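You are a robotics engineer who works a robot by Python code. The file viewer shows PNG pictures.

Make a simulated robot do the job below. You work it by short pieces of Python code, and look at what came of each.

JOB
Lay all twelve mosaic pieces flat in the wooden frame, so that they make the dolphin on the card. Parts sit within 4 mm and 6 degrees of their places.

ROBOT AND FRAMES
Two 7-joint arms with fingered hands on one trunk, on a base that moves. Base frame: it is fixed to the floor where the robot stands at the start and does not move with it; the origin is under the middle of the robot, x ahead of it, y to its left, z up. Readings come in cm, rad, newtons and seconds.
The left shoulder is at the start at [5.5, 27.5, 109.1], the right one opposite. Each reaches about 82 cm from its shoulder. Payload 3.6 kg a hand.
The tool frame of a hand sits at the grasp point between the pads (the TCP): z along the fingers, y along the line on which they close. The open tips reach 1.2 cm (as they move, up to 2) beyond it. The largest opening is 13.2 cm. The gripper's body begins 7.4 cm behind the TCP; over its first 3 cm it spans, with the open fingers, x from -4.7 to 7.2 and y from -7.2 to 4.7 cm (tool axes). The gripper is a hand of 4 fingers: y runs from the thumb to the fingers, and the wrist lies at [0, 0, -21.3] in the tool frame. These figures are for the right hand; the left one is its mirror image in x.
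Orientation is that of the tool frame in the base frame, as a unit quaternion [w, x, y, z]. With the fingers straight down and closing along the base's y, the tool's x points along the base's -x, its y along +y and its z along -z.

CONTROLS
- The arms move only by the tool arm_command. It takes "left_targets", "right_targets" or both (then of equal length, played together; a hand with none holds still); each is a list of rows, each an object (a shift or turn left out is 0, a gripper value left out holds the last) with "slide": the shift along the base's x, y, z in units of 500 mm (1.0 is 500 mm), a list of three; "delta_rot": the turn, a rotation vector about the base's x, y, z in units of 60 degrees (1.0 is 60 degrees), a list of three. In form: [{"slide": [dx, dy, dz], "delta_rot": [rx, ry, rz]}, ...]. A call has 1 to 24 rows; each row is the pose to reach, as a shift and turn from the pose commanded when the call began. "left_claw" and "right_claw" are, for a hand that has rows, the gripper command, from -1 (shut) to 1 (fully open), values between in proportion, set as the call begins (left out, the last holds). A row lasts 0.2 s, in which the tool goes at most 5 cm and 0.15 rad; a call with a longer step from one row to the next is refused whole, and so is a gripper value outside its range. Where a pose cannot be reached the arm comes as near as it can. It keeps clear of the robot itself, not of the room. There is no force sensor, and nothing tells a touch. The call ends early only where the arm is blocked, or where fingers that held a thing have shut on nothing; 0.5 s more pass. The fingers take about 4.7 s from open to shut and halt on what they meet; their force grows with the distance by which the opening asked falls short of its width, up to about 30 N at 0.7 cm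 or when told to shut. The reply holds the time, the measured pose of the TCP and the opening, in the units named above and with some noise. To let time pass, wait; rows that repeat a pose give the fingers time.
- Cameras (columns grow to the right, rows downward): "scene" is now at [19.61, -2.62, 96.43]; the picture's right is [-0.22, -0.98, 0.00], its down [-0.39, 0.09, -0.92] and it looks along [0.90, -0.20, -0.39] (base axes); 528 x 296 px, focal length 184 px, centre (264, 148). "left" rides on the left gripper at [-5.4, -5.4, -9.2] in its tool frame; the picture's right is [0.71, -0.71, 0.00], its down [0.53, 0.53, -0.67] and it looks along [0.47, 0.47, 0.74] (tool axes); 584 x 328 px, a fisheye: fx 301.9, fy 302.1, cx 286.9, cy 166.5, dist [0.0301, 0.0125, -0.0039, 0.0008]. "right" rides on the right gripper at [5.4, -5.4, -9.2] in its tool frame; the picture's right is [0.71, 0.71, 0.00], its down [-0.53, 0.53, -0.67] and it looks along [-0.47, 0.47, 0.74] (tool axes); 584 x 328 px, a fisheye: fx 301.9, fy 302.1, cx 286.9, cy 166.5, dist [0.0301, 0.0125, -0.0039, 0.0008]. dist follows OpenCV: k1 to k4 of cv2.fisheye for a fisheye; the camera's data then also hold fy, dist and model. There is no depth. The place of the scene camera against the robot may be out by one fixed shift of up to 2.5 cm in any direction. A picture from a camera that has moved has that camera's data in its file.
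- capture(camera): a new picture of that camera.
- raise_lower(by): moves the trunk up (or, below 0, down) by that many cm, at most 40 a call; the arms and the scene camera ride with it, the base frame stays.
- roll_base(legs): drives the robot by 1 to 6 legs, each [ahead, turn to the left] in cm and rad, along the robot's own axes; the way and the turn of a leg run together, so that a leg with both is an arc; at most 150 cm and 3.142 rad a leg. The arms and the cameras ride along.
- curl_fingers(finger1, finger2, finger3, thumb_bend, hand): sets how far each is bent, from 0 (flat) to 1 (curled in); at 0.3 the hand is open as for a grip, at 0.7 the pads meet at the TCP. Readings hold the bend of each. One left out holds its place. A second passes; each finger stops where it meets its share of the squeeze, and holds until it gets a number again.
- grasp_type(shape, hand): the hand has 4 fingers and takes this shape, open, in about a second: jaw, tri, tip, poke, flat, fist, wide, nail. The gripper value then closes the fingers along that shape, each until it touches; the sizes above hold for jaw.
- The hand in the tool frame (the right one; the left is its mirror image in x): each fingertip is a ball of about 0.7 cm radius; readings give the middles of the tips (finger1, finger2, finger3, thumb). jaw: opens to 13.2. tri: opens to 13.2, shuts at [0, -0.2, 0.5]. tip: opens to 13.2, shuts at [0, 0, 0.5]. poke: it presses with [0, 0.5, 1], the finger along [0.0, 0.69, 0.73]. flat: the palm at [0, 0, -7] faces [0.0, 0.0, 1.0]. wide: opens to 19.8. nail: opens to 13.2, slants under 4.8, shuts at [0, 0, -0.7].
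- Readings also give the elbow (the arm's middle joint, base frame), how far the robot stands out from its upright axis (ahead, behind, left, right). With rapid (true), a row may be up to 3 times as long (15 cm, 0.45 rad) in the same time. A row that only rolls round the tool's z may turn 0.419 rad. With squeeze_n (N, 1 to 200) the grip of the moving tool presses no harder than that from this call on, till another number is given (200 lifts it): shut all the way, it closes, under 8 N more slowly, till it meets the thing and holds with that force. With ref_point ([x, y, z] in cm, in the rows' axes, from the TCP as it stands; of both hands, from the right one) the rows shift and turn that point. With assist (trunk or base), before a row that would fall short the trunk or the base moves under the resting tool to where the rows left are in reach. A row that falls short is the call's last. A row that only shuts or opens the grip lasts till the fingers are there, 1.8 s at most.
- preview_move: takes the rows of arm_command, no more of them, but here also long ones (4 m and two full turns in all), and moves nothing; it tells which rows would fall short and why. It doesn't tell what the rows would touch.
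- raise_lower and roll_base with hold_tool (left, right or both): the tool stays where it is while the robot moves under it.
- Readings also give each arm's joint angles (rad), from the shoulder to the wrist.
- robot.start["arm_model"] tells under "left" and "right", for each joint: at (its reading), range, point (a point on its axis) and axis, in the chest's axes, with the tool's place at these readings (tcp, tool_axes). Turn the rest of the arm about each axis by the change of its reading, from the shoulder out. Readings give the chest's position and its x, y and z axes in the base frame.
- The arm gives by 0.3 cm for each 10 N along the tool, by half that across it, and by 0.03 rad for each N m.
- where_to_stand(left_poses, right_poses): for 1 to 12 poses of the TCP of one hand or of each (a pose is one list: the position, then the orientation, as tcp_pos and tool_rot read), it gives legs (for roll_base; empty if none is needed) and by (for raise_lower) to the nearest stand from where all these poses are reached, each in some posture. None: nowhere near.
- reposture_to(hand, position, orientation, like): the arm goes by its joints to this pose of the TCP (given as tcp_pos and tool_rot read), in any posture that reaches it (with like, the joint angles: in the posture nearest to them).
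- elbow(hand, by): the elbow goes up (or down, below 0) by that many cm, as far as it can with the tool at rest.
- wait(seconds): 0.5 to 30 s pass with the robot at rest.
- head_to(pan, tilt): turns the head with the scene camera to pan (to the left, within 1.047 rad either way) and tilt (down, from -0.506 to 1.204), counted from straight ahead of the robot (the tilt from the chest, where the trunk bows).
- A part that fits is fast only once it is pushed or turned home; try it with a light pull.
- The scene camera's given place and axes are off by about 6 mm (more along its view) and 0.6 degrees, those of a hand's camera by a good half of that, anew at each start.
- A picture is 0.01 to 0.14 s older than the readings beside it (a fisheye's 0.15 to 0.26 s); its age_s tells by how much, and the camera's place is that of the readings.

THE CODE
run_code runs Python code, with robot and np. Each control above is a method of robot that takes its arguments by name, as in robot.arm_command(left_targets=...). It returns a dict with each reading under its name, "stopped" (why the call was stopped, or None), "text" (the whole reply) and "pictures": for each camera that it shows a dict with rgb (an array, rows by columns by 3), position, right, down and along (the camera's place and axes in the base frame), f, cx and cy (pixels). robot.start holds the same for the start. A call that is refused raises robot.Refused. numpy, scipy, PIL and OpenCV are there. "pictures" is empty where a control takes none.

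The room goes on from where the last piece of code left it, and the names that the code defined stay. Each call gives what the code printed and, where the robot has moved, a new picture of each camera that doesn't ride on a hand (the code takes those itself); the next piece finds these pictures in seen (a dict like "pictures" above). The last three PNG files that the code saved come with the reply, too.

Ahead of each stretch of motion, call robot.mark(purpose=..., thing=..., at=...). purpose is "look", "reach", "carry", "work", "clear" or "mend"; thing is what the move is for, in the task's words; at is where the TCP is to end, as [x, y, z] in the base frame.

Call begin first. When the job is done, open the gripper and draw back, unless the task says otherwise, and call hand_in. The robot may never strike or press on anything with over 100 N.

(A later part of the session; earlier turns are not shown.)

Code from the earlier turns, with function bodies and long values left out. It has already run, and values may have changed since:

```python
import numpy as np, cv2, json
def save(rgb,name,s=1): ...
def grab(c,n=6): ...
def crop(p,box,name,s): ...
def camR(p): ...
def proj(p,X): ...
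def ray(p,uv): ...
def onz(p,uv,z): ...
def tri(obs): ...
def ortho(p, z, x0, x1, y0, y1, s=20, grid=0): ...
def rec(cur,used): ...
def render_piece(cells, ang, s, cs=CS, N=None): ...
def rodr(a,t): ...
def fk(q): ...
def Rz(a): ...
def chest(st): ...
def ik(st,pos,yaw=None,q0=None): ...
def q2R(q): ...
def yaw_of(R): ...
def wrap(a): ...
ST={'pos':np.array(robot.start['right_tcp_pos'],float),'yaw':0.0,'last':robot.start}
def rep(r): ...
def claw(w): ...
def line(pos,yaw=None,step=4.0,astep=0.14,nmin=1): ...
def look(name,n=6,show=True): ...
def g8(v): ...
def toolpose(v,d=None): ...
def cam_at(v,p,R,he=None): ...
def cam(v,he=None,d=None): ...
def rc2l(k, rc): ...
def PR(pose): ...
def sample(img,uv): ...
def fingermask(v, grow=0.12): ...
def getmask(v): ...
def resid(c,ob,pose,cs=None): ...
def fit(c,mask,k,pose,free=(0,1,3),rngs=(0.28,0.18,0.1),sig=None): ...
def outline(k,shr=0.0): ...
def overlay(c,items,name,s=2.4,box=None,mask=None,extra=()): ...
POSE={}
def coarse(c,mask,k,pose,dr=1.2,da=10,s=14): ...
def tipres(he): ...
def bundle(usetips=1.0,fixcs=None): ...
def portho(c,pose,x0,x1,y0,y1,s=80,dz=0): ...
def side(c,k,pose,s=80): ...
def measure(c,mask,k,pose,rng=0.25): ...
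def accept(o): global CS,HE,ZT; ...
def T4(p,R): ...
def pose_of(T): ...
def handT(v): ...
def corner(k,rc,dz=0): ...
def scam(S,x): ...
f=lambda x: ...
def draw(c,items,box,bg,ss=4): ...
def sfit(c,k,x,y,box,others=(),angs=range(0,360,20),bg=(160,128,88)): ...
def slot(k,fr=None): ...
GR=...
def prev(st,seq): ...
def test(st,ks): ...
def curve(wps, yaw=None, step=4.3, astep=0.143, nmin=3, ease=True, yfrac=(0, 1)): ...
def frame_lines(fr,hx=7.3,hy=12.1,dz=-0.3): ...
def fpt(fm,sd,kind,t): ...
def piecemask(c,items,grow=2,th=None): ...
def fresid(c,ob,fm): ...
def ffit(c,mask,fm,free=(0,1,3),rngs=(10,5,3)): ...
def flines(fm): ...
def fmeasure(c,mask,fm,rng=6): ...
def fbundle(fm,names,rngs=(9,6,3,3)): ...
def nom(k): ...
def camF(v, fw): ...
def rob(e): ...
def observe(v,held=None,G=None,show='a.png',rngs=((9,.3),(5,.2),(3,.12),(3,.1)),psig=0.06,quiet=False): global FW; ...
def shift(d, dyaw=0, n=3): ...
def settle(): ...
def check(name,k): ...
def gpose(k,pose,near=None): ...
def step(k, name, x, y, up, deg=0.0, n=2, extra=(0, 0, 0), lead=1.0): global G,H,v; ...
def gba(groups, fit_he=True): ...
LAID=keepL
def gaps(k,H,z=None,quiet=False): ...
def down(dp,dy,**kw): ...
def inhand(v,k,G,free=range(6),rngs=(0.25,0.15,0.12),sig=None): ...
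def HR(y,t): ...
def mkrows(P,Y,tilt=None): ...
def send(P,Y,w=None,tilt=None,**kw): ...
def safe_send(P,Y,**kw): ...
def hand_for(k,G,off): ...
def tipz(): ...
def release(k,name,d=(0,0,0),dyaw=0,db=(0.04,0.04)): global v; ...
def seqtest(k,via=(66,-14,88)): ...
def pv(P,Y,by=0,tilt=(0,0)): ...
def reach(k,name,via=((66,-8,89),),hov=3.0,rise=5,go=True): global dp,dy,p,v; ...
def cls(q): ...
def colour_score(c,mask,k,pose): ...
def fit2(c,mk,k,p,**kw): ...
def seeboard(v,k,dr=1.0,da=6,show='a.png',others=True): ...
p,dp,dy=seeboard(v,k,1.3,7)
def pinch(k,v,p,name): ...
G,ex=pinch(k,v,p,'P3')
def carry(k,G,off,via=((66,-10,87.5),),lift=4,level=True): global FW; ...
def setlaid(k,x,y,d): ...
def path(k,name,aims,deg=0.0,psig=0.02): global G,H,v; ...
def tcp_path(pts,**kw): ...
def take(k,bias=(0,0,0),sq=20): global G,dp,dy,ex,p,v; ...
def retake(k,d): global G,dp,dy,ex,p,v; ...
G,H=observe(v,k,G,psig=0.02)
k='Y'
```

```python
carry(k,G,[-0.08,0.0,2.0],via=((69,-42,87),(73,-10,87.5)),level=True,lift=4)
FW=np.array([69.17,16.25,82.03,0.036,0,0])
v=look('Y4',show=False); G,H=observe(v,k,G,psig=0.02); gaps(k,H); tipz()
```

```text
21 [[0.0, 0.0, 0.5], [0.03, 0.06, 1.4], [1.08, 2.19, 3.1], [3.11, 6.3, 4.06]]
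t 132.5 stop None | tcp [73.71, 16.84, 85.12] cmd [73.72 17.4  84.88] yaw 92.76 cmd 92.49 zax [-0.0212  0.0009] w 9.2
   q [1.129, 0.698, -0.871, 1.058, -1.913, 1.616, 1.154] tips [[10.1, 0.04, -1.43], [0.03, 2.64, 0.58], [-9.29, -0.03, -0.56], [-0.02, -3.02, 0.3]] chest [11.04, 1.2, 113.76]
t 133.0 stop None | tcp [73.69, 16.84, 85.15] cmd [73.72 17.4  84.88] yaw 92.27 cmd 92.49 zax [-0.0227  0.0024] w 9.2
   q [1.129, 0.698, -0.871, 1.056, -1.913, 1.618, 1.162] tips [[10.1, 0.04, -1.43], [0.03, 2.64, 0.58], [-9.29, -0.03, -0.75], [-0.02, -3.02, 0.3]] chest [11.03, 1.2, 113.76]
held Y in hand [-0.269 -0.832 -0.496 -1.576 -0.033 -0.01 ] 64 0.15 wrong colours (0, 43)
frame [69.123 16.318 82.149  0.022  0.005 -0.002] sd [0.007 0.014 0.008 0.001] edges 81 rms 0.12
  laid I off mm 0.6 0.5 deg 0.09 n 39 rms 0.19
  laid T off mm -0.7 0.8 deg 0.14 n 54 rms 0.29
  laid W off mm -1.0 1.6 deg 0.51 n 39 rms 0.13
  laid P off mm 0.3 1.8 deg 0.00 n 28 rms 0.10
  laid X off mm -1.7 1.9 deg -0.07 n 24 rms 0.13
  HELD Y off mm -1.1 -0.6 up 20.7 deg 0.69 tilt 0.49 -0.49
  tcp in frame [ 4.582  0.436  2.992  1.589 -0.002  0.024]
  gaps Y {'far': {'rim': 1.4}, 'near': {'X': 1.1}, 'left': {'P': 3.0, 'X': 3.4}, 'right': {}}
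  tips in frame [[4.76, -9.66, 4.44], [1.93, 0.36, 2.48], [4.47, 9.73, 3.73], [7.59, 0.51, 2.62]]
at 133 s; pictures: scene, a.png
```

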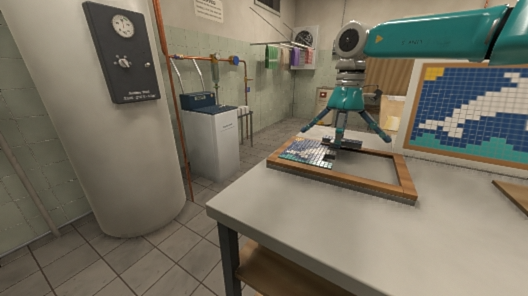

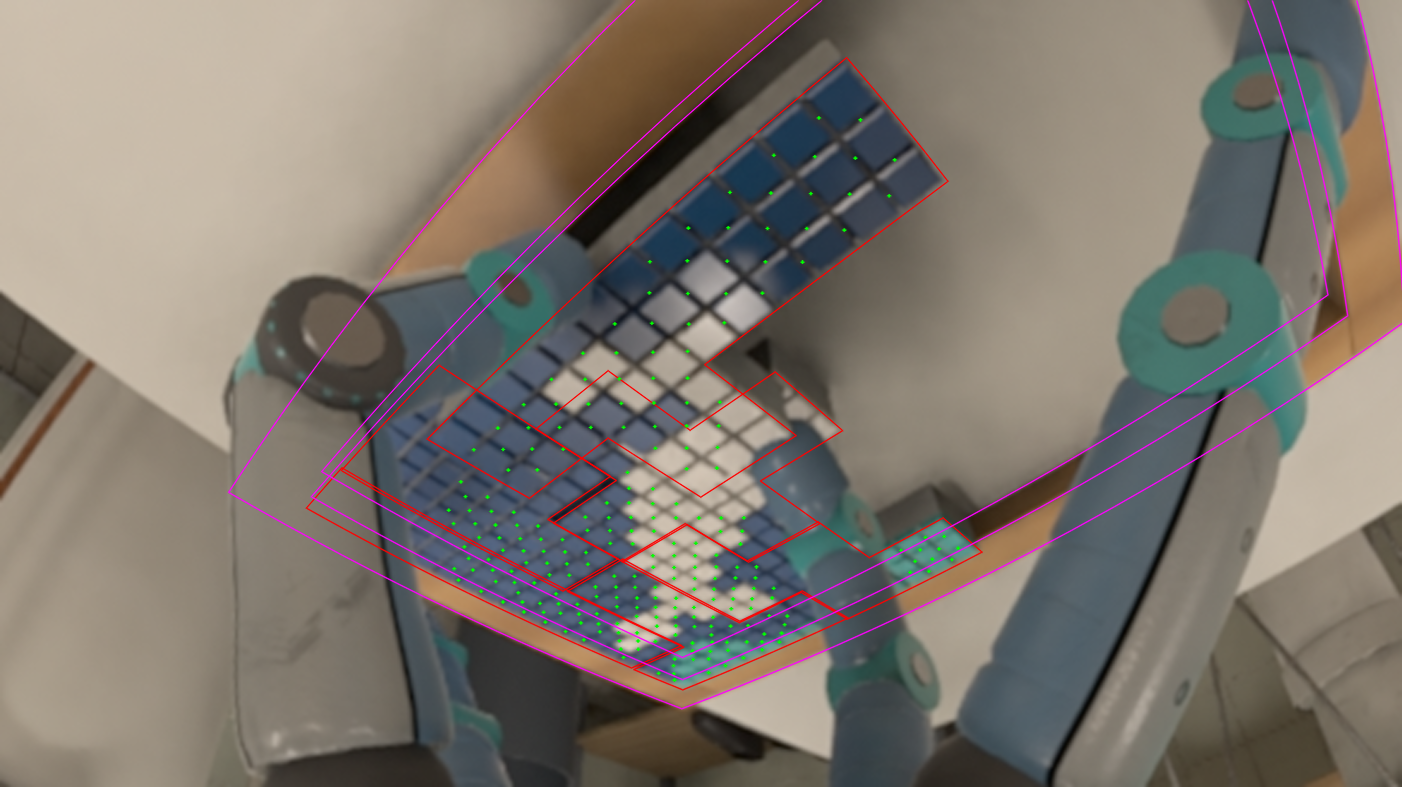

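```python
settle(); v=look('Y4b',show=False); G,H=observe(v,k,G,psig=0.02,show=None); gaps(k,H); tipz()
```

```text
t 133.5 stop None | tcp [73.69, 16.85, 85.15] cmd [73.72 17.4  84.88] yaw 92.27 cmd 92.49 zax [-0.0227  0.0024] w 9.2
   q [1.129, 0.698, -0.871, 1.056, -1.913, 1.618, 1.162] tips [[10.1, 0.04, -1.43], [0.03, 2.64, 0.58], [-9.29, -0.03, -0.75], [-0.02, -3.02, 0.3]] chest [11.03, 1.2, 113.76]
held Y in hand [-0.269 -0.833 -0.495 -1.576 -0.033 -0.009] 64 0.14 wrong colours (0, 43)
frame [69.152 16.295 82.121  0.032  0.005 -0.002] sd [0.007 0.013 0.008 0.001] edges 79 rms 0.11
  laid I off mm 0.6 0.4 deg 0.05 n 41 rms 0.18
  laid T off mm -0.8 0.8 deg 0.03 n 52 rms 0.19
  laid W off mm -1.0 1.5 deg 0.53 n 39 rms 0.15
  laid P off mm 0.2 1.7 deg 0.04 n 28 rms 0.10
  laid X off mm -1.8 1.8 deg -0.05 n 23 rms 0.09
  HELD Y off mm -1.4 -0.8 up 21.0 deg 0.15 tilt 0.43 -0.46
  tcp in frame [ 4.56   0.427  3.016  1.579 -0.002  0.025]
  gaps Y {'far': {'rim': 2.1}, 'near': {'X': 1.4}, 'left': {'P': 3.3, 'X': 3.4}, 'right': {}}
  tips in frame [[4.64, -9.67, 4.46], [1.91, 0.37, 2.5], [4.53, 9.72, 3.75], [7.57, 0.47, 2.64]]
at 134 s; pictures: scene
```

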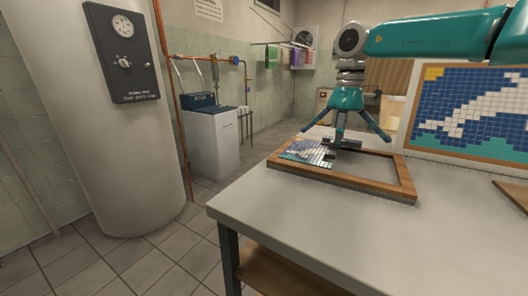

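```python
path(k,'Y5',[(-1.2,-0.5,17.5),(-1.2,-0.3,14),(-1.2,0,11),(-1.2,0.6,9),(-1.0,1.3,8.4)],deg=0.1,psig=0.03)
```

```text
t 135.0 stop None | tcp [73.66, 17.35, 83.84] cmd [73.76 17.61 83.62] yaw 92.43 cmd 92.43 zax [-0.0241  0.0009] w 9.36
   q [1.124, 0.674, -0.881, 1.018, -1.922, 1.592, 1.147] tips [[10.1, 0.04, -1.43], [-0.1, 2.23, 0.66], [-9.29, -0.03, -0.75], [0.11, -3.4, 0.71]] chest [11.01, 1.19, 113.76]
t 135.5 stop None | tcp [73.74, 17.26, 83.84] cmd [73.76 17.61 83.62] yaw 92.27 cmd 92.43 zax [-0.0241  0.0009] w 9.3
   q [1.122, 0.675, -0.881, 1.018, -1.922, 1.59, 1.147] tips [[10.1, 0.04, -1.43], [-0.06, 2.35, 0.51], [-9.4, 0.02, -0.7], [0.03, -3.31, 0.62]] chest [11.01, 1.2, 113.76]
held Y in hand [-0.271 -1.075 -0.681 -1.576  0.056 -0.028] 67 0.11 wrong colours (0, 44)
frame [69.172 16.393 82.167  0.031  0.003 -0.003] sd [0.01  0.014 0.008 0.001] edges 68 rms 0.10
  laid I off mm 0.6 0.3 deg -0.09 n 40 rms 0.13
  laid T off mm -0.9 0.7 deg -0.07 n 47 rms 0.18
  laid W off mm -0.9 1.4 deg 0.58 n 37 rms 0.12
  laid P off mm 0.2 1.6 deg 0.17 n 40 rms 0.13
  laid X off mm -1.8 1.7 deg -0.12 n 33 rms 0.14
  HELD Y off mm 1.4 2.3 up 5.5 deg 0.15 tilt 1.54 4.73
  tcp in frame [ 4.598  0.73   1.658  1.579 -0.001  0.027]
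asked mm [  0.4   2.1 -12.6] -0.05 got [  2.7   3.  -15.5] -0.01
  gaps Y {'far': {'rim': 0.7}, 'near': {'X': 3.0}, 'left': {'P': -0.0, 'X': 0.0}, 'right': {}}
  tips in frame [[4.68, -9.37, 3.1], [2.23, 0.77, 1.21], [4.52, 10.13, 2.35], [7.89, 0.73, 0.95]]
at 136 s; pictures: scene, a.png
```

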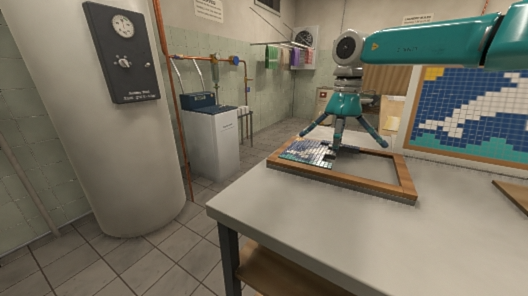

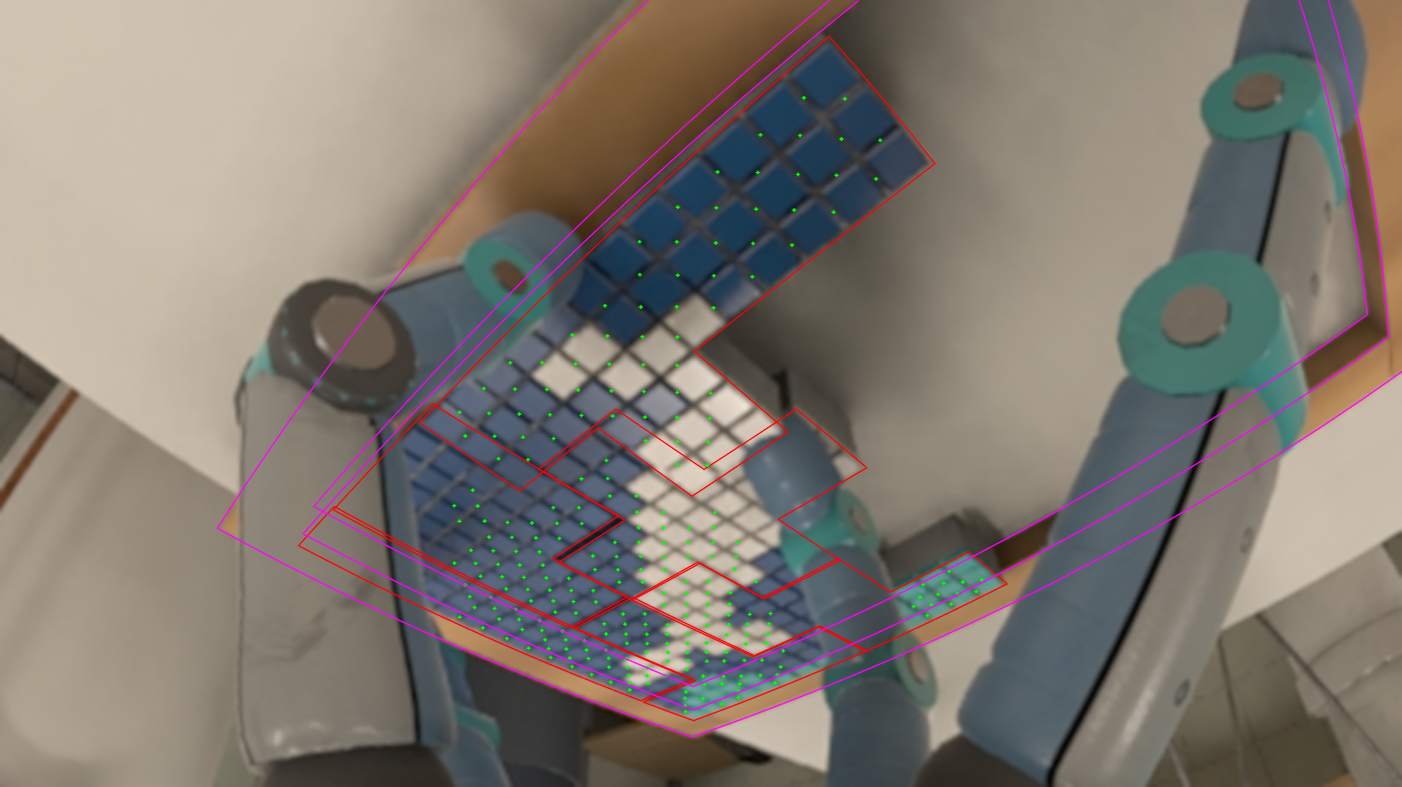

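```python
H[0]-=0.1
release(k,'Y6',db=(0.03,0.03))
k='F'; print(POSE['F'])
for a in (90,270):
    GR['F']=((3,5.6),a,2); print(a,np.degrees(gpose('F',POSE['F'])[1]))
    reach(k,'F1',via=((73,-10,87.5),(72,-42,87)),go=False,hov=2.4)
```

```text
t 136.9 stop None | tcp [73.61, 17.3, 84.03] cmd [73.76 17.61 83.62] yaw 92.43 cmd 92.43 zax [-0.0269  0.0008] w 9.36
   q [1.126, 0.675, -0.88, 1.018, -1.918, 1.593, 1.145] tips [[10.1, 0.04, -1.43], [0.08, 3.12, 0.68], [-9.49, -0.01, -0.83], [-0.02, -3.5, 0.48]] chest [10.78, 1.23, 113.8]
frame [69.097 16.428 82.221  0.035  0.002  0.002] sd [0.016 0.022 0.008 0.002] edges 68 rms 0.22
  laid I off mm 0.5 0.5 deg -0.11 n 40 rms 0.12
  laid T off mm -1.0 0.5 deg 0.49 n 52 rms 0.23
  laid W off mm -1.2 1.3 deg 0.44 n 38 rms 0.09
  laid P off mm 0.0 1.6 deg 0.19 n 53 rms 0.14
  laid X off mm -2.1 1.7 deg -0.12 n 57 rms 0.10
  laid Y off mm -1.5 1.9 deg 0.14 n 70 rms 0.17
  tcp in frame [ 4.537  0.717  1.817  1.578 -0.     0.025]
  free fit Y off mm -1.6 2.0 up -0.4 deg 0.04 tilt 0.20 0.05 70 0.16
  gaps Y {'far': {'rim': 2.3}, 'near': {'X': 1.5}, 'left': {'P': 0.8, 'X': 0.8}, 'right': {}}
[ 72.49250646 -58.26575006  82.01149573   4.87884895   0.           0.        ]
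90 9.537453664176759
20 there and back: every row is in reach
270 189.53745366417675
20 there and back: every row is in reach
at 137 s; pictures: scene, a.png
```

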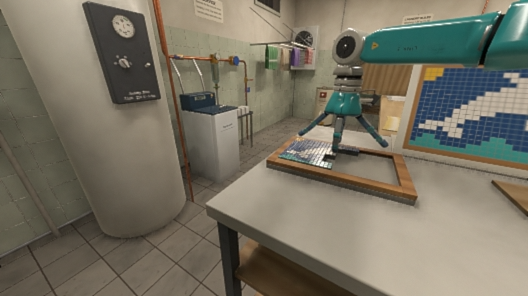

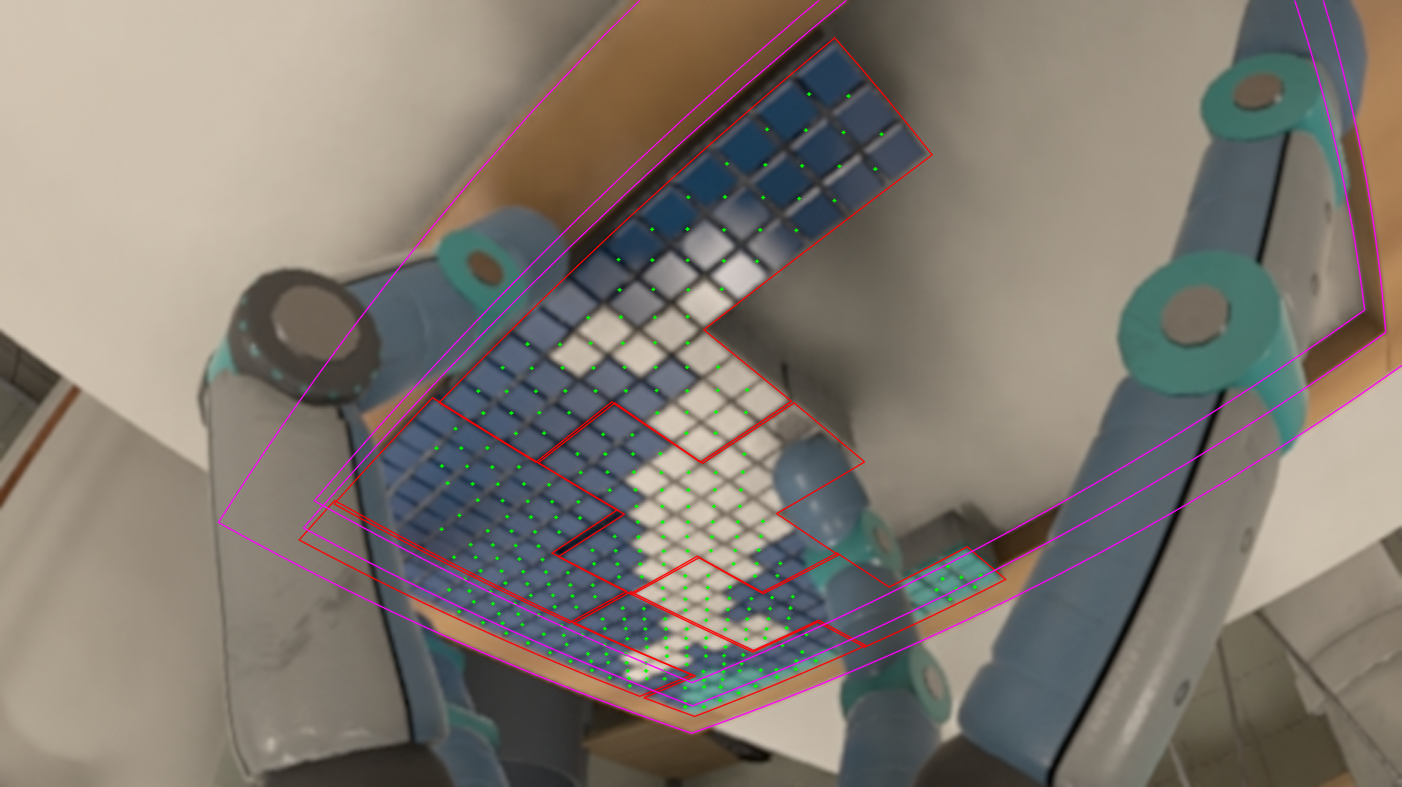

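```python
GR['F']=((3,5.6),90,2)
reach(k,'F1',via=((73,-10,87.5),(72,-42,87)),hov=2.4)
```

```text
20 there and back: every row is in reach
t 141.4 stop None | tcp [72.78, -60.1, 85.16] cmd [ 72.93 -59.41  84.88] yaw 9.64 cmd 9.54 zax [0.0038 0.0023] w 5.77
   q [-0.037, 1.717, -1.236, 0.583, -0.284, 1.155, 0.707] tips [[9.58, 0.01, -0.86], [-0.02, 3.44, 0.49], [-9.49, -0.01, -0.83], [0.05, -3.57, 0.47]] chest [10.8, 1.22, 113.8]
t 141.9 stop None | tcp [72.9, -60.07, 85.24] cmd [ 72.93 -59.41  84.88] yaw 9.64 cmd 9.54 zax [0.0038 0.0023] w 5.77
   q [-0.033, 1.716, -1.236, 0.579, -0.288, 1.157, 0.709] tips [[9.58, 0.01, -0.86], [-0.02, 3.44, 0.49], [-9.49, -0.01, -0.83], [0.05, -3.57, 0.47]] chest [10.81, 1.21, 113.79]
board F was [ 72.49 -58.27  82.01   4.88] now [ 72.642 -58.324  82.178   4.869] 72 0.12 wrong colours (0, 45)
  to go [ 0.17  0.6  -2.59] -0.69
at 142 s; pictures: scene, a.png
```

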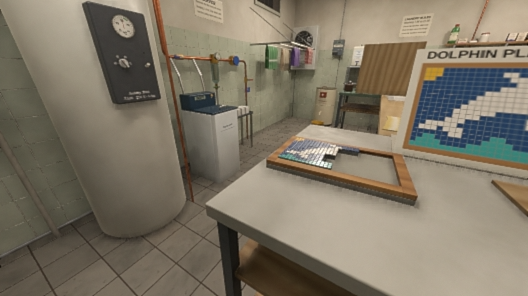

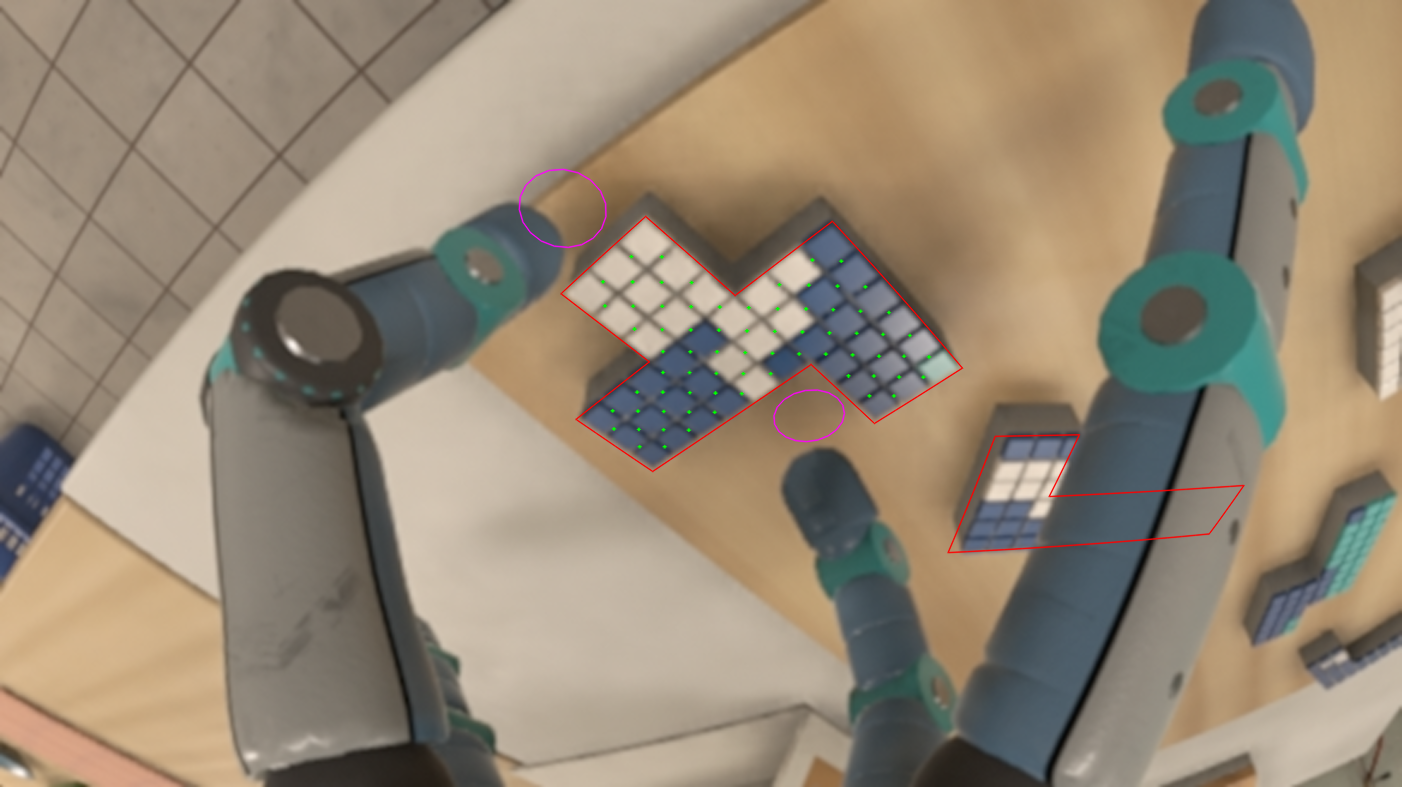

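```python
def take(k,bias=(0,0,0),sq=20,zok=(-0.15,0.12),xok=(-0.27,0.27)):
    global v,p,dp,dy,G,ex
    t=pv([ST['pos']+dp+bias],[ST['yaw']+dy]); assert 'every row' in t,t
    POSE[k]=p; down(dp+bias,dy,squeeze_n=sq); settle()
    v=look(k+'2',show=False); p,dp,dy=seeboard(v,k,0,others=False); POSE[k]=p
    dl=Rz(-ST['yaw'])@dp; print('  left over, hand axes',np.round(dl,2))
    if not xok[0]<dl[0]<xok[1] or abs(dl[1])>0.35 or not zok[0]<dp[2]<zok[1]: print('NOT PINCHED'); return False
    G,ex=pinch(k,v,p,k+'3'); return True
take(k,(-0.03,0,-0.12),zok=(-0.13,0.35),xok=(-0.3,0.22))
```

```text
t 143.1 stop None | tcp [73.09, -59.26, 82.5] cmd [ 73.06 -58.81  82.17] yaw 8.83 cmd 8.85 zax [0.0018 0.0021] w 5.77
   q [-0.002, 1.669, -1.237, 0.581, -0.328, 1.115, 0.747] tips [[9.58, 0.01, -0.86], [-0.02, 3.44, 0.49], [-9.49, -0.01, -0.83], [0.05, -3.57, 0.47]] chest [10.82, 1.21, 113.79]
t 143.6 stop None | tcp [73.09, -59.24, 82.5] cmd [ 73.06 -58.81  82.17] yaw 8.83 cmd 8.85 zax [0.0018 0.0021] w 5.77
   q [-0.002, 1.669, -1.237, 0.581, -0.328, 1.114, 0.747] tips [[9.58, 0.01, -0.86], [-0.02, 3.44, 0.49], [-9.49, -0.01, -0.83], [0.05, -3.57, 0.47]] chest [10.81, 1.22, 113.79]
board F was [ 72.64 -58.32  82.18   4.87] now [ 72.631 -58.308  82.093   4.87 ] 72 0.15 wrong colours (0, 45)
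  to go [-0.03 -0.22  0.06] 0.19
  left over, hand axes [-0.07 -0.21  0.06]
t 144.9 stop None | tcp [73.09, -59.25, 82.52] cmd [ 73.06 -58.81  82.17] yaw 8.83 cmd 8.85 zax [0.0018 0.0021] w 8.66
   q [-0.002, 1.67, -1.237, 0.583, -0.328, 1.114, 0.747] tips [[9.44, -0.02, -0.86], [0.03, 2.44, 0.61], [-10.13, -0.05, -1.43], [-0.02, -3.27, 0.54]] chest [10.81, 1.22, 113.79]
t 145.4 stop None | tcp [73.09, -59.26, 82.5] cmd [ 73.06 -58.81  82.17] yaw 8.83 cmd 8.85 zax [0.0018 0.0021] w 8.65
   q [-0.002, 1.669, -1.237, 0.581, -0.328, 1.114, 0.747] tips [[9.44, -0.02, -0.86], [0.03, 2.44, 0.61], [-10.13, -0.05, -1.43], [-0.02, -3.27, 0.54]] chest [10.82, 1.21, 113.79]
tip gap minus width 1.01 [0.07, 0.59, 0.0, 0.55]
held F in hand [-0.343  0.892 -0.365 -1.559  0.005  0.   ] 65 0.17 wrong colours (0, 43)
at 145 s; pictures: scene, a.png, b.png
```

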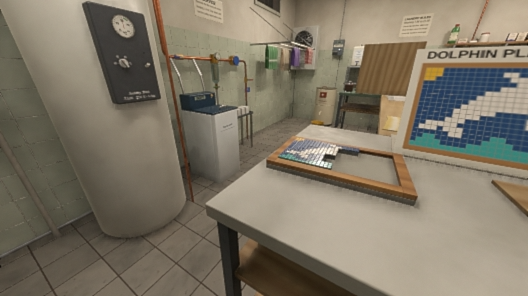

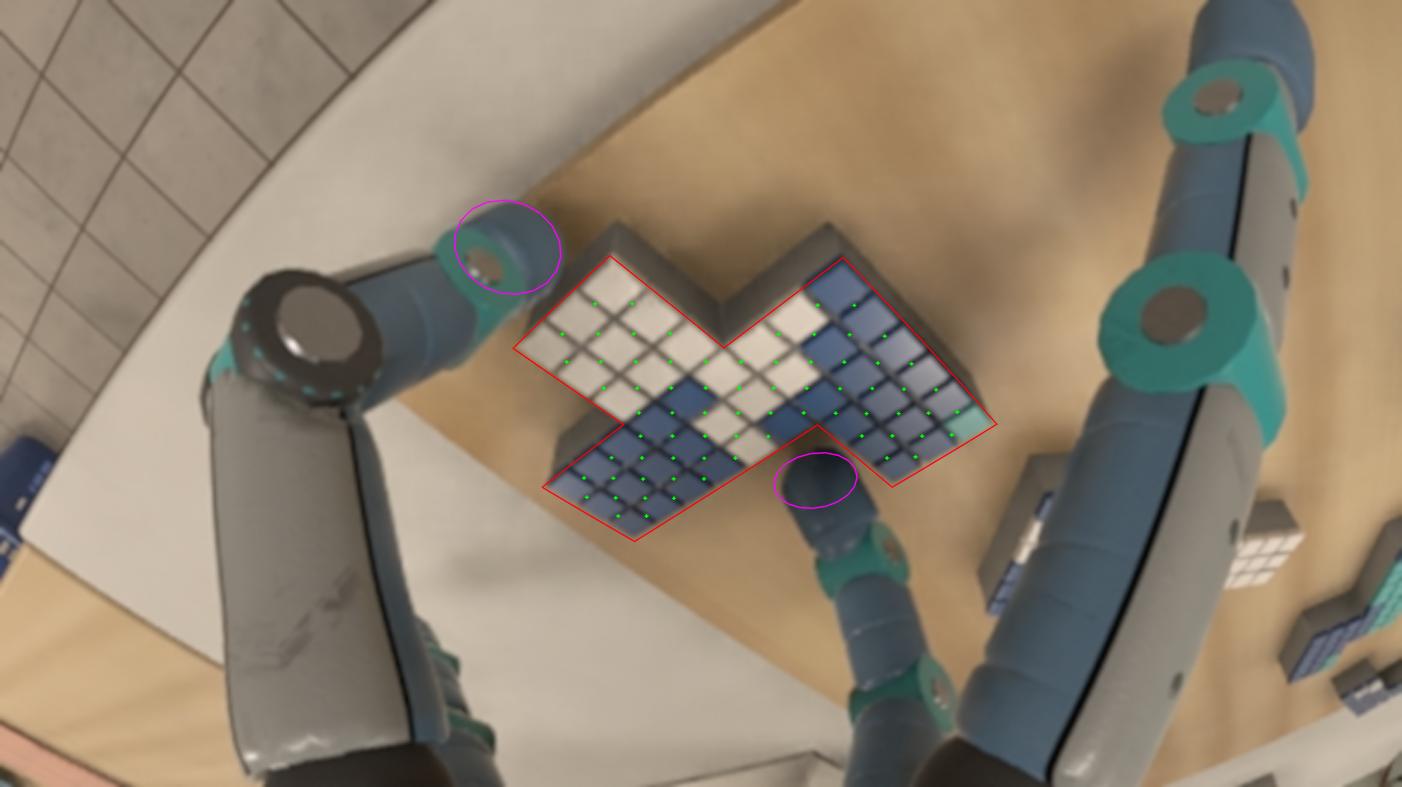

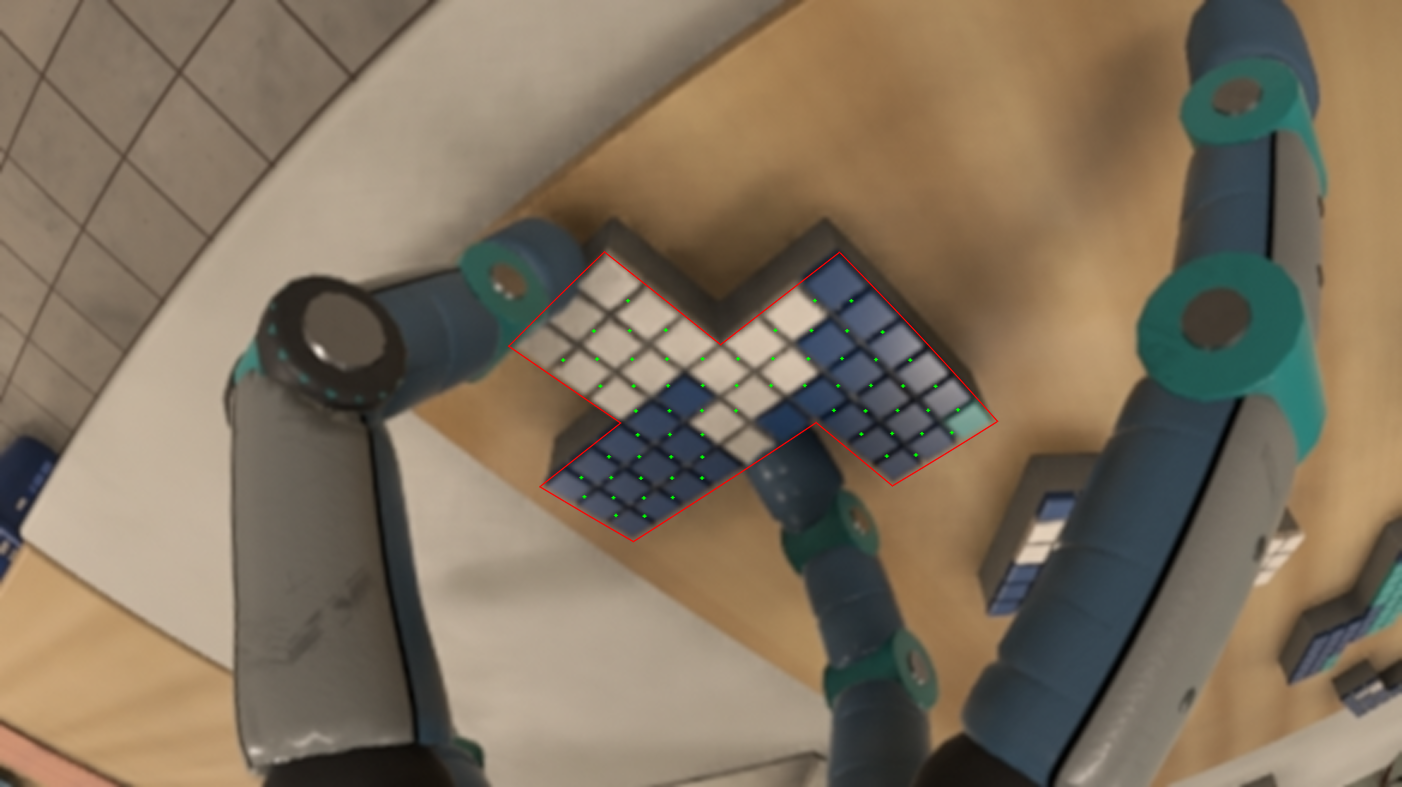

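```python
FCMD=np.array([69.19,16.75,81.9,0.037,0,0])
carry(k,G,[-0.45,-0.1,2.0],via=((71,-42,87),(70,-10,87.5)),level=False,lift=3.5)
FW=np.array([69.15,16.3,82.08,0.035,0,0])
v=look('F4',show=False); G,H=observe(v,k,G,psig=0.02); gaps(k,H); tipz()
```

```text
20 [[0.0, 0.0, 0.5], [-0.02, 0.12, 1.39], [-0.33, 2.66, 2.94], [-0.88, 7.19, 4.03]]
t 149.8 stop None | tcp [68.33, 14.8, 84.82] cmd [68.49 15.28 84.67] yaw 91.46 cmd 91.46 zax [-0.0057  0.0056] w 8.62
   q [0.993, 0.78, -0.815, 1.428, -1.948, 1.677, 1.396] tips [[9.44, -0.02, -0.86], [0.03, 2.44, 0.61], [-10.13, -0.05, -1.43], [-0.02, -3.27, 0.54]] chest [10.93, 1.25, 113.83]
t 150.3 stop None | tcp [68.32, 14.79, 84.84] cmd [68.49 15.28 84.67] yaw 91.30 cmd 91.46 zax [-0.0057  0.0056] w 8.62
   q [0.991, 0.782, -0.813, 1.429, -1.948, 1.677, 1.398] tips [[9.44, -0.02, -0.86], [0.03, 2.44, 0.61], [-10.13, -0.05, -1.43], [-0.02, -3.27, 0.54]] chest [10.93, 1.25, 113.83]
held F in hand [-0.346  0.892 -0.375 -1.556  0.008 -0.023] 65 0.21 wrong colours (4, 43)
frame [69.142 16.424 82.047  0.036  0.001  0.003] sd [0.006 0.01  0.005 0.001] edges 120 rms 0.22
  laid I off mm 0.7 0.6 deg -0.24 n 14 rms 0.12
  laid T off mm -0.6 0.9 deg 0.12 n 61 rms 0.20
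  laid W off mm -1.1 1.4 deg 0.39 n 42 rms 0.11
  laid P off mm 0.3 1.7 deg 0.19 n 16 rms 0.09
  laid X off mm -1.9 1.6 deg -0.13 n 16 rms 0.12
  laid Y off mm -1.2 1.7 deg 0.00 n 40 rms 0.09
  HELD F off mm -5.9 -2.5 up 20.2 deg 0.07 tilt 1.56 0.59
  tcp in frame [-0.889 -1.6    2.793  1.557  0.004  0.003]
  gaps F {'far': {'X': 5.0}, 'near': {}, 'left': {'X': 4.7}, 'right': {}}
  tips in frame [[-1.0, -11.04, 3.61], [-3.33, -1.59, 2.19], [-0.7, 8.52, 4.27], [2.38, -1.62, 2.24]]
at 150 s; pictures: scene, a.png
```

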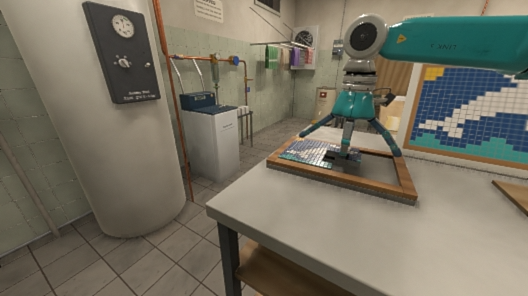

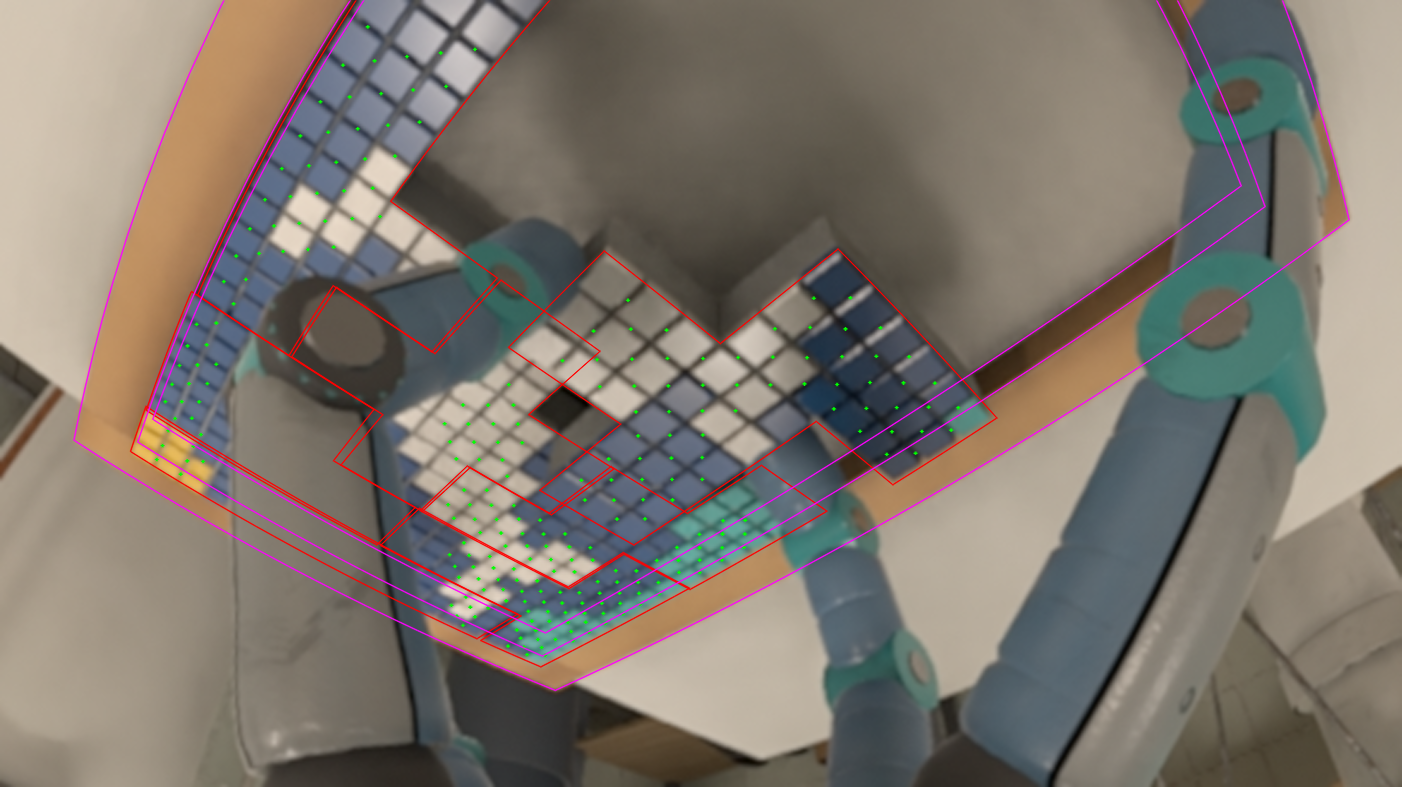

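```python
path(k,'F5',[(-5,-1.5,16),(-4.2,-0.8,10),(-3.6,-0.3,5),(-2.5,0.2,2.8),(-0.5,0.5,2.5),(1.0,0.6,2.5),(2.0,0.6,2.5)],deg=0.0,psig=0.15)
```

```text
t 152.1 stop None | tcp [69.28, 15.24, 83.03] cmd [69.27 15.61 82.9 ] yaw 91.30 cmd 91.39 zax [-0.0057  0.0056] w 8.61
   q [0.99, 0.754, -0.831, 1.358, -1.967, 1.637, 1.356] tips [[9.44, -0.02, -0.86], [0.03, 2.44, 0.61], [-10.13, -0.05, -1.43], [0.0, -3.17, 0.59]] chest [10.92, 1.25, 113.83]
t 152.6 stop None | tcp [69.27, 15.25, 83.04] cmd [69.27 15.61 82.9 ] yaw 91.30 cmd 91.39 zax [-0.0057  0.0056] w 8.61
   q [0.99, 0.754, -0.831, 1.358, -1.967, 1.637, 1.356] tips [[9.44, -0.02, -0.86], [0.03, 2.44, 0.61], [-10.13, -0.05, -1.43], [0.0, -3.17, 0.59]] chest [10.92, 1.25, 113.83]
held F in hand [-0.357  0.924 -0.384 -1.553  0.004 -0.038] 64 0.17 wrong colours (6, 43)
frame [69.242 16.459 81.954  0.036  0.001  0.   ] sd [0.005 0.011 0.004 0.001] edges 134 rms 0.12
  laid I off mm 0.9 1.1 deg -0.06 n 15 rms 0.11
  laid T off mm -0.6 1.3 deg -0.01 n 54 rms 0.17
  laid W off mm -0.9 1.8 deg 0.27 n 60 rms 0.17
  laid P off mm 0.5 1.9 deg -0.09 n 12 rms 0.10
  laid X off mm -1.9 2.0 deg -0.21 n 13 rms 0.18
  laid Y off mm 0.4 1.8 deg -0.01 n 31 rms 0.08
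  HELD F off mm 2.5 1.3 up 3.1 deg 0.24 tilt 2.45 0.51
  tcp in frame [-0.016 -1.208  1.088  1.557  0.005  0.005]
asked mm [  7.9   3.1 -17.7] -0.07 got [  8.4   3.8 -17.1] 0.17
  gaps F {'far': {'X': -3.4}, 'near': {}, 'left': {'X': 1.0}, 'right': {}}
  tips in frame [[-0.12, -10.65, 1.91], [-2.46, -1.2, 0.49], [0.18, 8.91, 2.56], [3.15, -1.25, 0.48]]
at 153 s; pictures: scene, a.png
```

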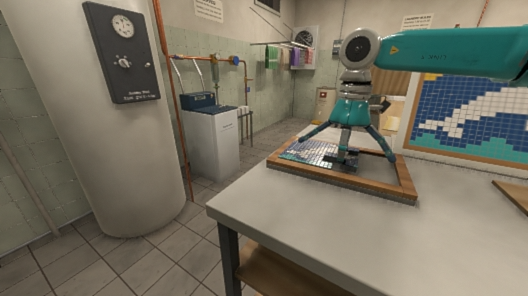

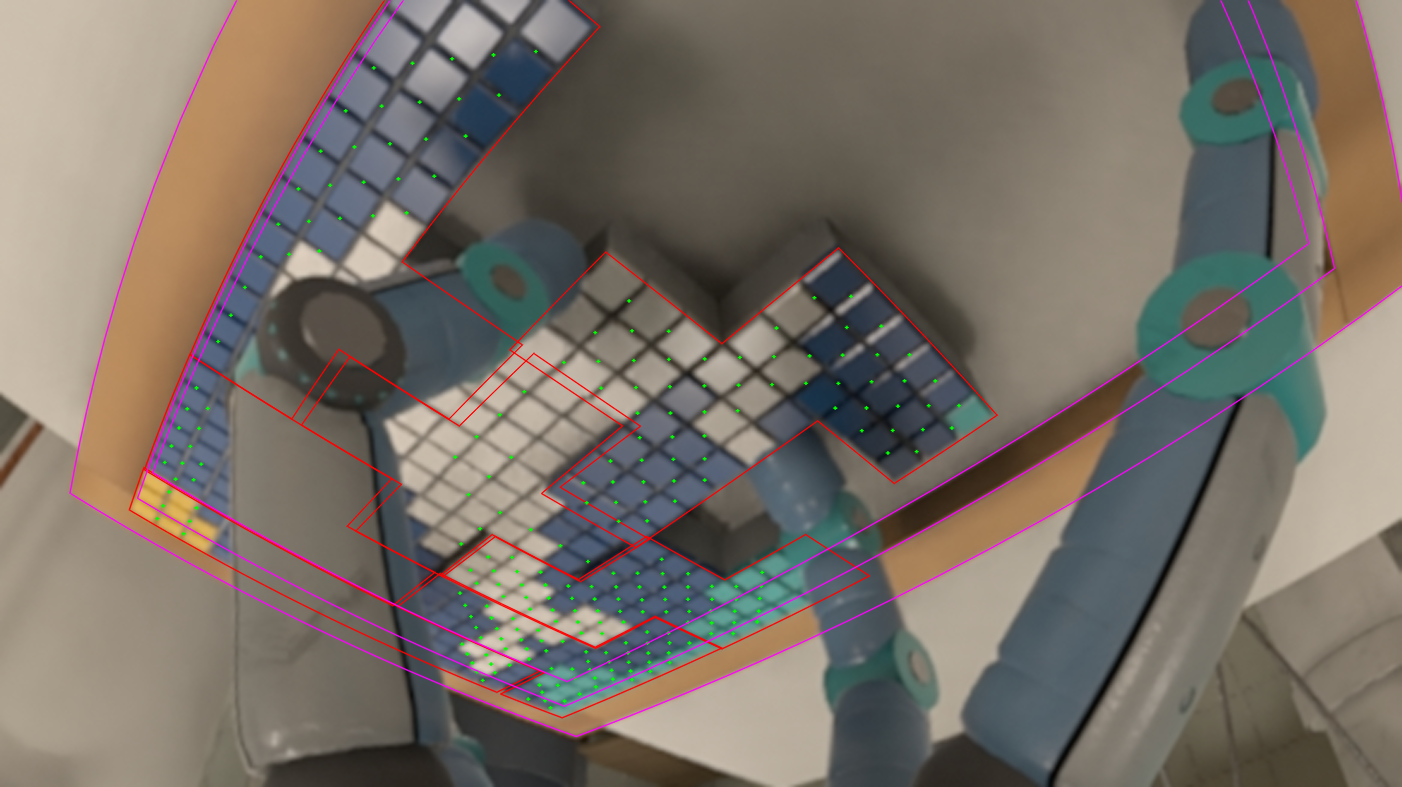

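```python
setlaid('X',1.4,2.0,0.1)
release(k,'F6',db=(0.03,0.02))
k='N'; print(POSE['N'])
GR['N']=((5,5.77),90,2); reach(k,'N1',via=((68,-10,87),),go=False,hov=2.4)
```

```text
t 153.7 stop None | tcp [69.29, 15.25, 83.06] cmd [69.27 15.61 82.9 ] yaw 91.30 cmd 91.39 zax [-0.0057  0.0056] w 8.72
   q [0.991, 0.756, -0.831, 1.358, -1.967, 1.637, 1.356] tips [[9.44, -0.02, -0.86], [-0.09, 2.98, 0.65], [-10.13, -0.05, -1.43], [-0.01, -3.55, 0.53]] chest [10.92, 1.25, 113.83]
frame [69.249 16.454 81.945  0.037  0.001  0.001] sd [0.006 0.011 0.004 0.001] edges 133 rms 0.15
  laid I off mm 0.9 1.2 deg 0.16 n 14 rms 0.18
  laid T off mm -0.6 1.3 deg 0.06 n 58 rms 0.17
  laid W off mm -0.9 1.7 deg 0.29 n 61 rms 0.14
  laid P off mm 0.6 1.7 deg 0.42 n 7 rms 0.09
  laid X off mm 1.5 2.0 deg -0.01 n 43 rms 0.17
  laid Y off mm 0.5 1.8 deg -0.05 n 25 rms 0.15
  laid F off mm 2.3 2.6 deg -0.07 n 71 rms 0.18
  tcp in frame [-0.004 -1.203  1.117  1.556  0.005  0.005]
  free fit F off mm 2.3 2.5 up 0.1 deg -0.11 tilt -0.07 -0.15 71 0.17
  gaps F {'far': {'X': 0.1}, 'near': {}, 'left': {'X': 0.4}, 'right': {}}
[ 58.97348936 -34.68292906  82.01149573   6.08527103   0.           0.        ]
15 there and back: every row is in reach
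at 154 s; pictures: scene, a.png
```

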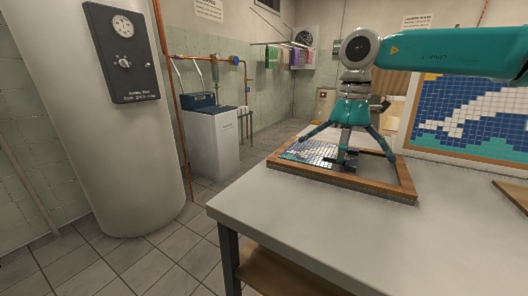

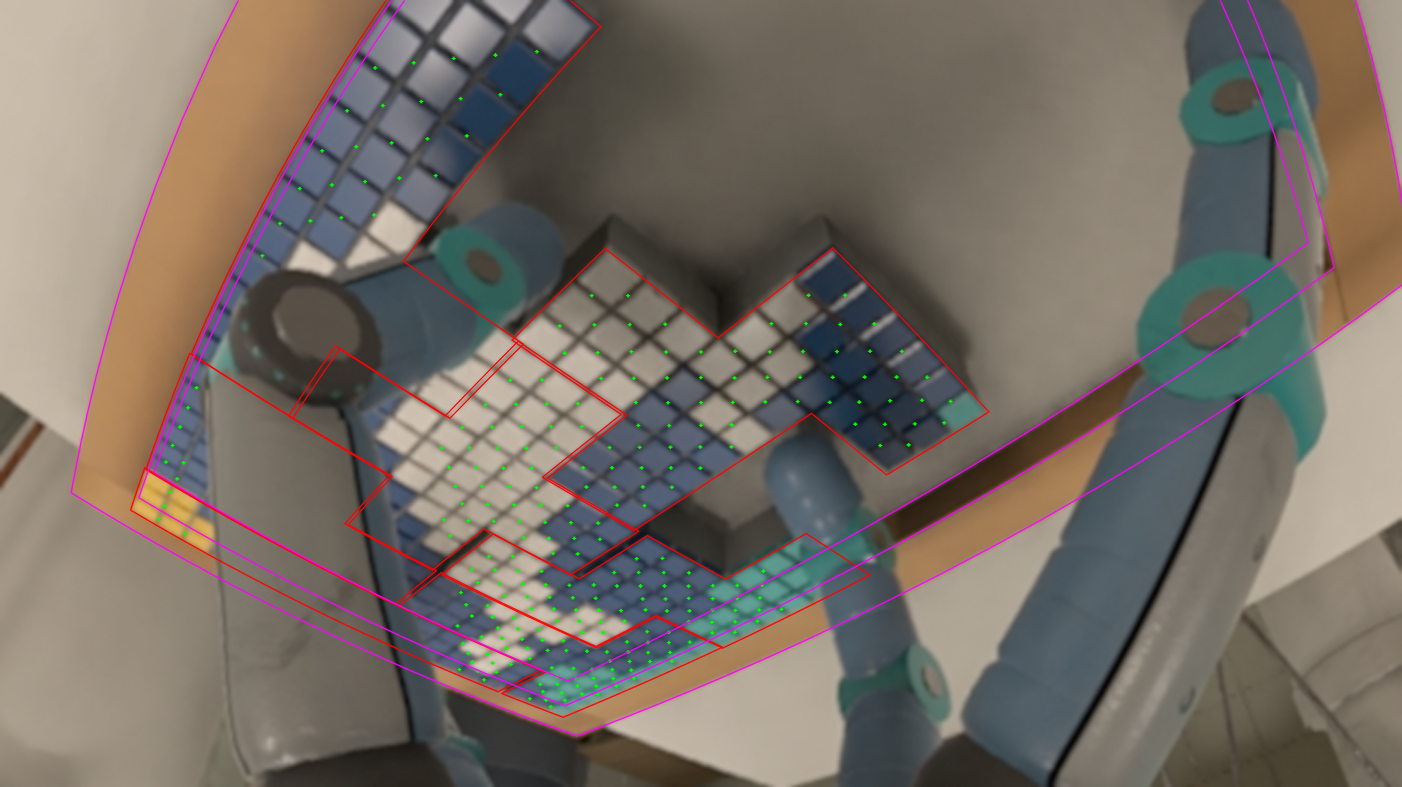

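```python
k='F'
robot.mark(purpose='mend',thing='mosaic piece F',at=[float(a) for a in ST['pos']+[0,-0.38,-0.18]])
t=v['tcpF'][:3].copy(); tcp_path([t+[-0.03,0.05,-0.18]])
r=robot.curl_fingers(finger2=0.61,thumb_bend=0.563,hand='right'); rep(r)
P,Y=shift([0,-0.4,0.05],0,3); send(P,Y); settle()
Fp=LAID.pop('F'); G=np.linalg.inv(T4(*PR(np.r_[t+[-0.03,0.05,-0.18],v['tcpF'][3:]])))@T4(*PR(Fp))
v=look('F7',show=False); G,H=observe(v,k,G,psig=0.04); gaps(k,H); tipz()
```

```text
t 154.2 stop None | tcp [69.06, 15.21, 83.1] cmd [69.23 15.66 82.72] yaw 91.30 cmd 91.39 zax [-0.0057  0.0056] w 8.71
   q [0.99, 0.754, -0.833, 1.356, -1.969, 1.634, 1.356] tips [[9.44, -0.02, -0.86], [-0.09, 2.98, 0.65], [-10.13, -0.05, -1.43], [-0.01, -3.55, 0.53]] chest [10.92, 1.25, 113.83]
t 155.5 stop None | tcp [69.08, 15.2, 83.13] cmd [69.23 15.66 82.72] yaw 91.30 cmd 91.39 zax [-0.0057  0.0056] w 8.54
   q [0.99, 0.754, -0.833, 1.356, -1.967, 1.635, 1.356] tips [[9.44, -0.02, -0.86], [-0.03, 2.55, 0.67], [-10.13, -0.05, -1.43], [0.08, -3.03, 0.48]] chest [10.92, 1.25, 113.84]
t 156.4 stop None | tcp [69.23, 14.83, 83.1] cmd [69.25 15.26 82.77] yaw 91.46 cmd 91.39 zax [-0.0057  0.0056] w 8.55
   q [0.983, 0.764, -0.829, 1.367, -1.963, 1.634, 1.354] tips [[9.44, -0.02, -0.86], [0.01, 2.58, 0.77], [-10.13, -0.05, -1.43], [0.08, -3.03, 0.48]] chest [10.92, 1.26, 113.83]
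t 156.9 stop None | tcp [69.23, 14.81, 83.09] cmd [69.25 15.26 82.77] yaw 91.14 cmd 91.39 zax [-0.0085  0.0056] w 8.55
   q [0.983, 0.764, -0.829, 1.367, -1.963, 1.635, 1.356] tips [[9.44, -0.02, -0.86], [-0.01, 2.5, 0.71], [-10.13, -0.05, -1.43], [0.08, -3.03, 0.48]] chest [10.91, 1.26, 113.84]
held F in hand [-0.209  1.064 -0.536 -1.571 -0.023  0.013] 64 0.2 wrong colours (4, 42)
frame [69.145 16.382 82.121  0.035  0.001  0.002] sd [0.005 0.009 0.004 0.001] edges 136 rms 0.14
  laid I off mm 0.9 1.0 deg -0.25 n 13 rms 0.11
  laid T off mm -0.6 1.2 deg 0.09 n 51 rms 0.22
  laid W off mm -0.9 1.7 deg 0.28 n 62 rms 0.16
  laid P off mm 0.5 1.7 deg 0.30 n 16 rms 0.10
  laid X off mm 1.4 2.0 deg -0.11 n 29 rms 0.15
  laid Y off mm 0.4 1.8 deg 0.03 n 33 rms 0.14
  HELD F off mm 1.6 -0.8 up 0.4 deg -0.90 tilt -0.45 -0.90
  tcp in frame [ 0.027 -1.574  0.971  1.555  0.005  0.007]
  gaps F {'far': {'X': 0.0}, 'near': {}, 'left': {'X': 3.8}, 'right': {}}
  tips in frame [[-0.09, -11.02, 1.78], [-2.48, -1.52, 0.28], [0.24, 8.55, 2.45], [3.05, -1.7, 0.47]]
at 157 s; pictures: scene, a.png
```

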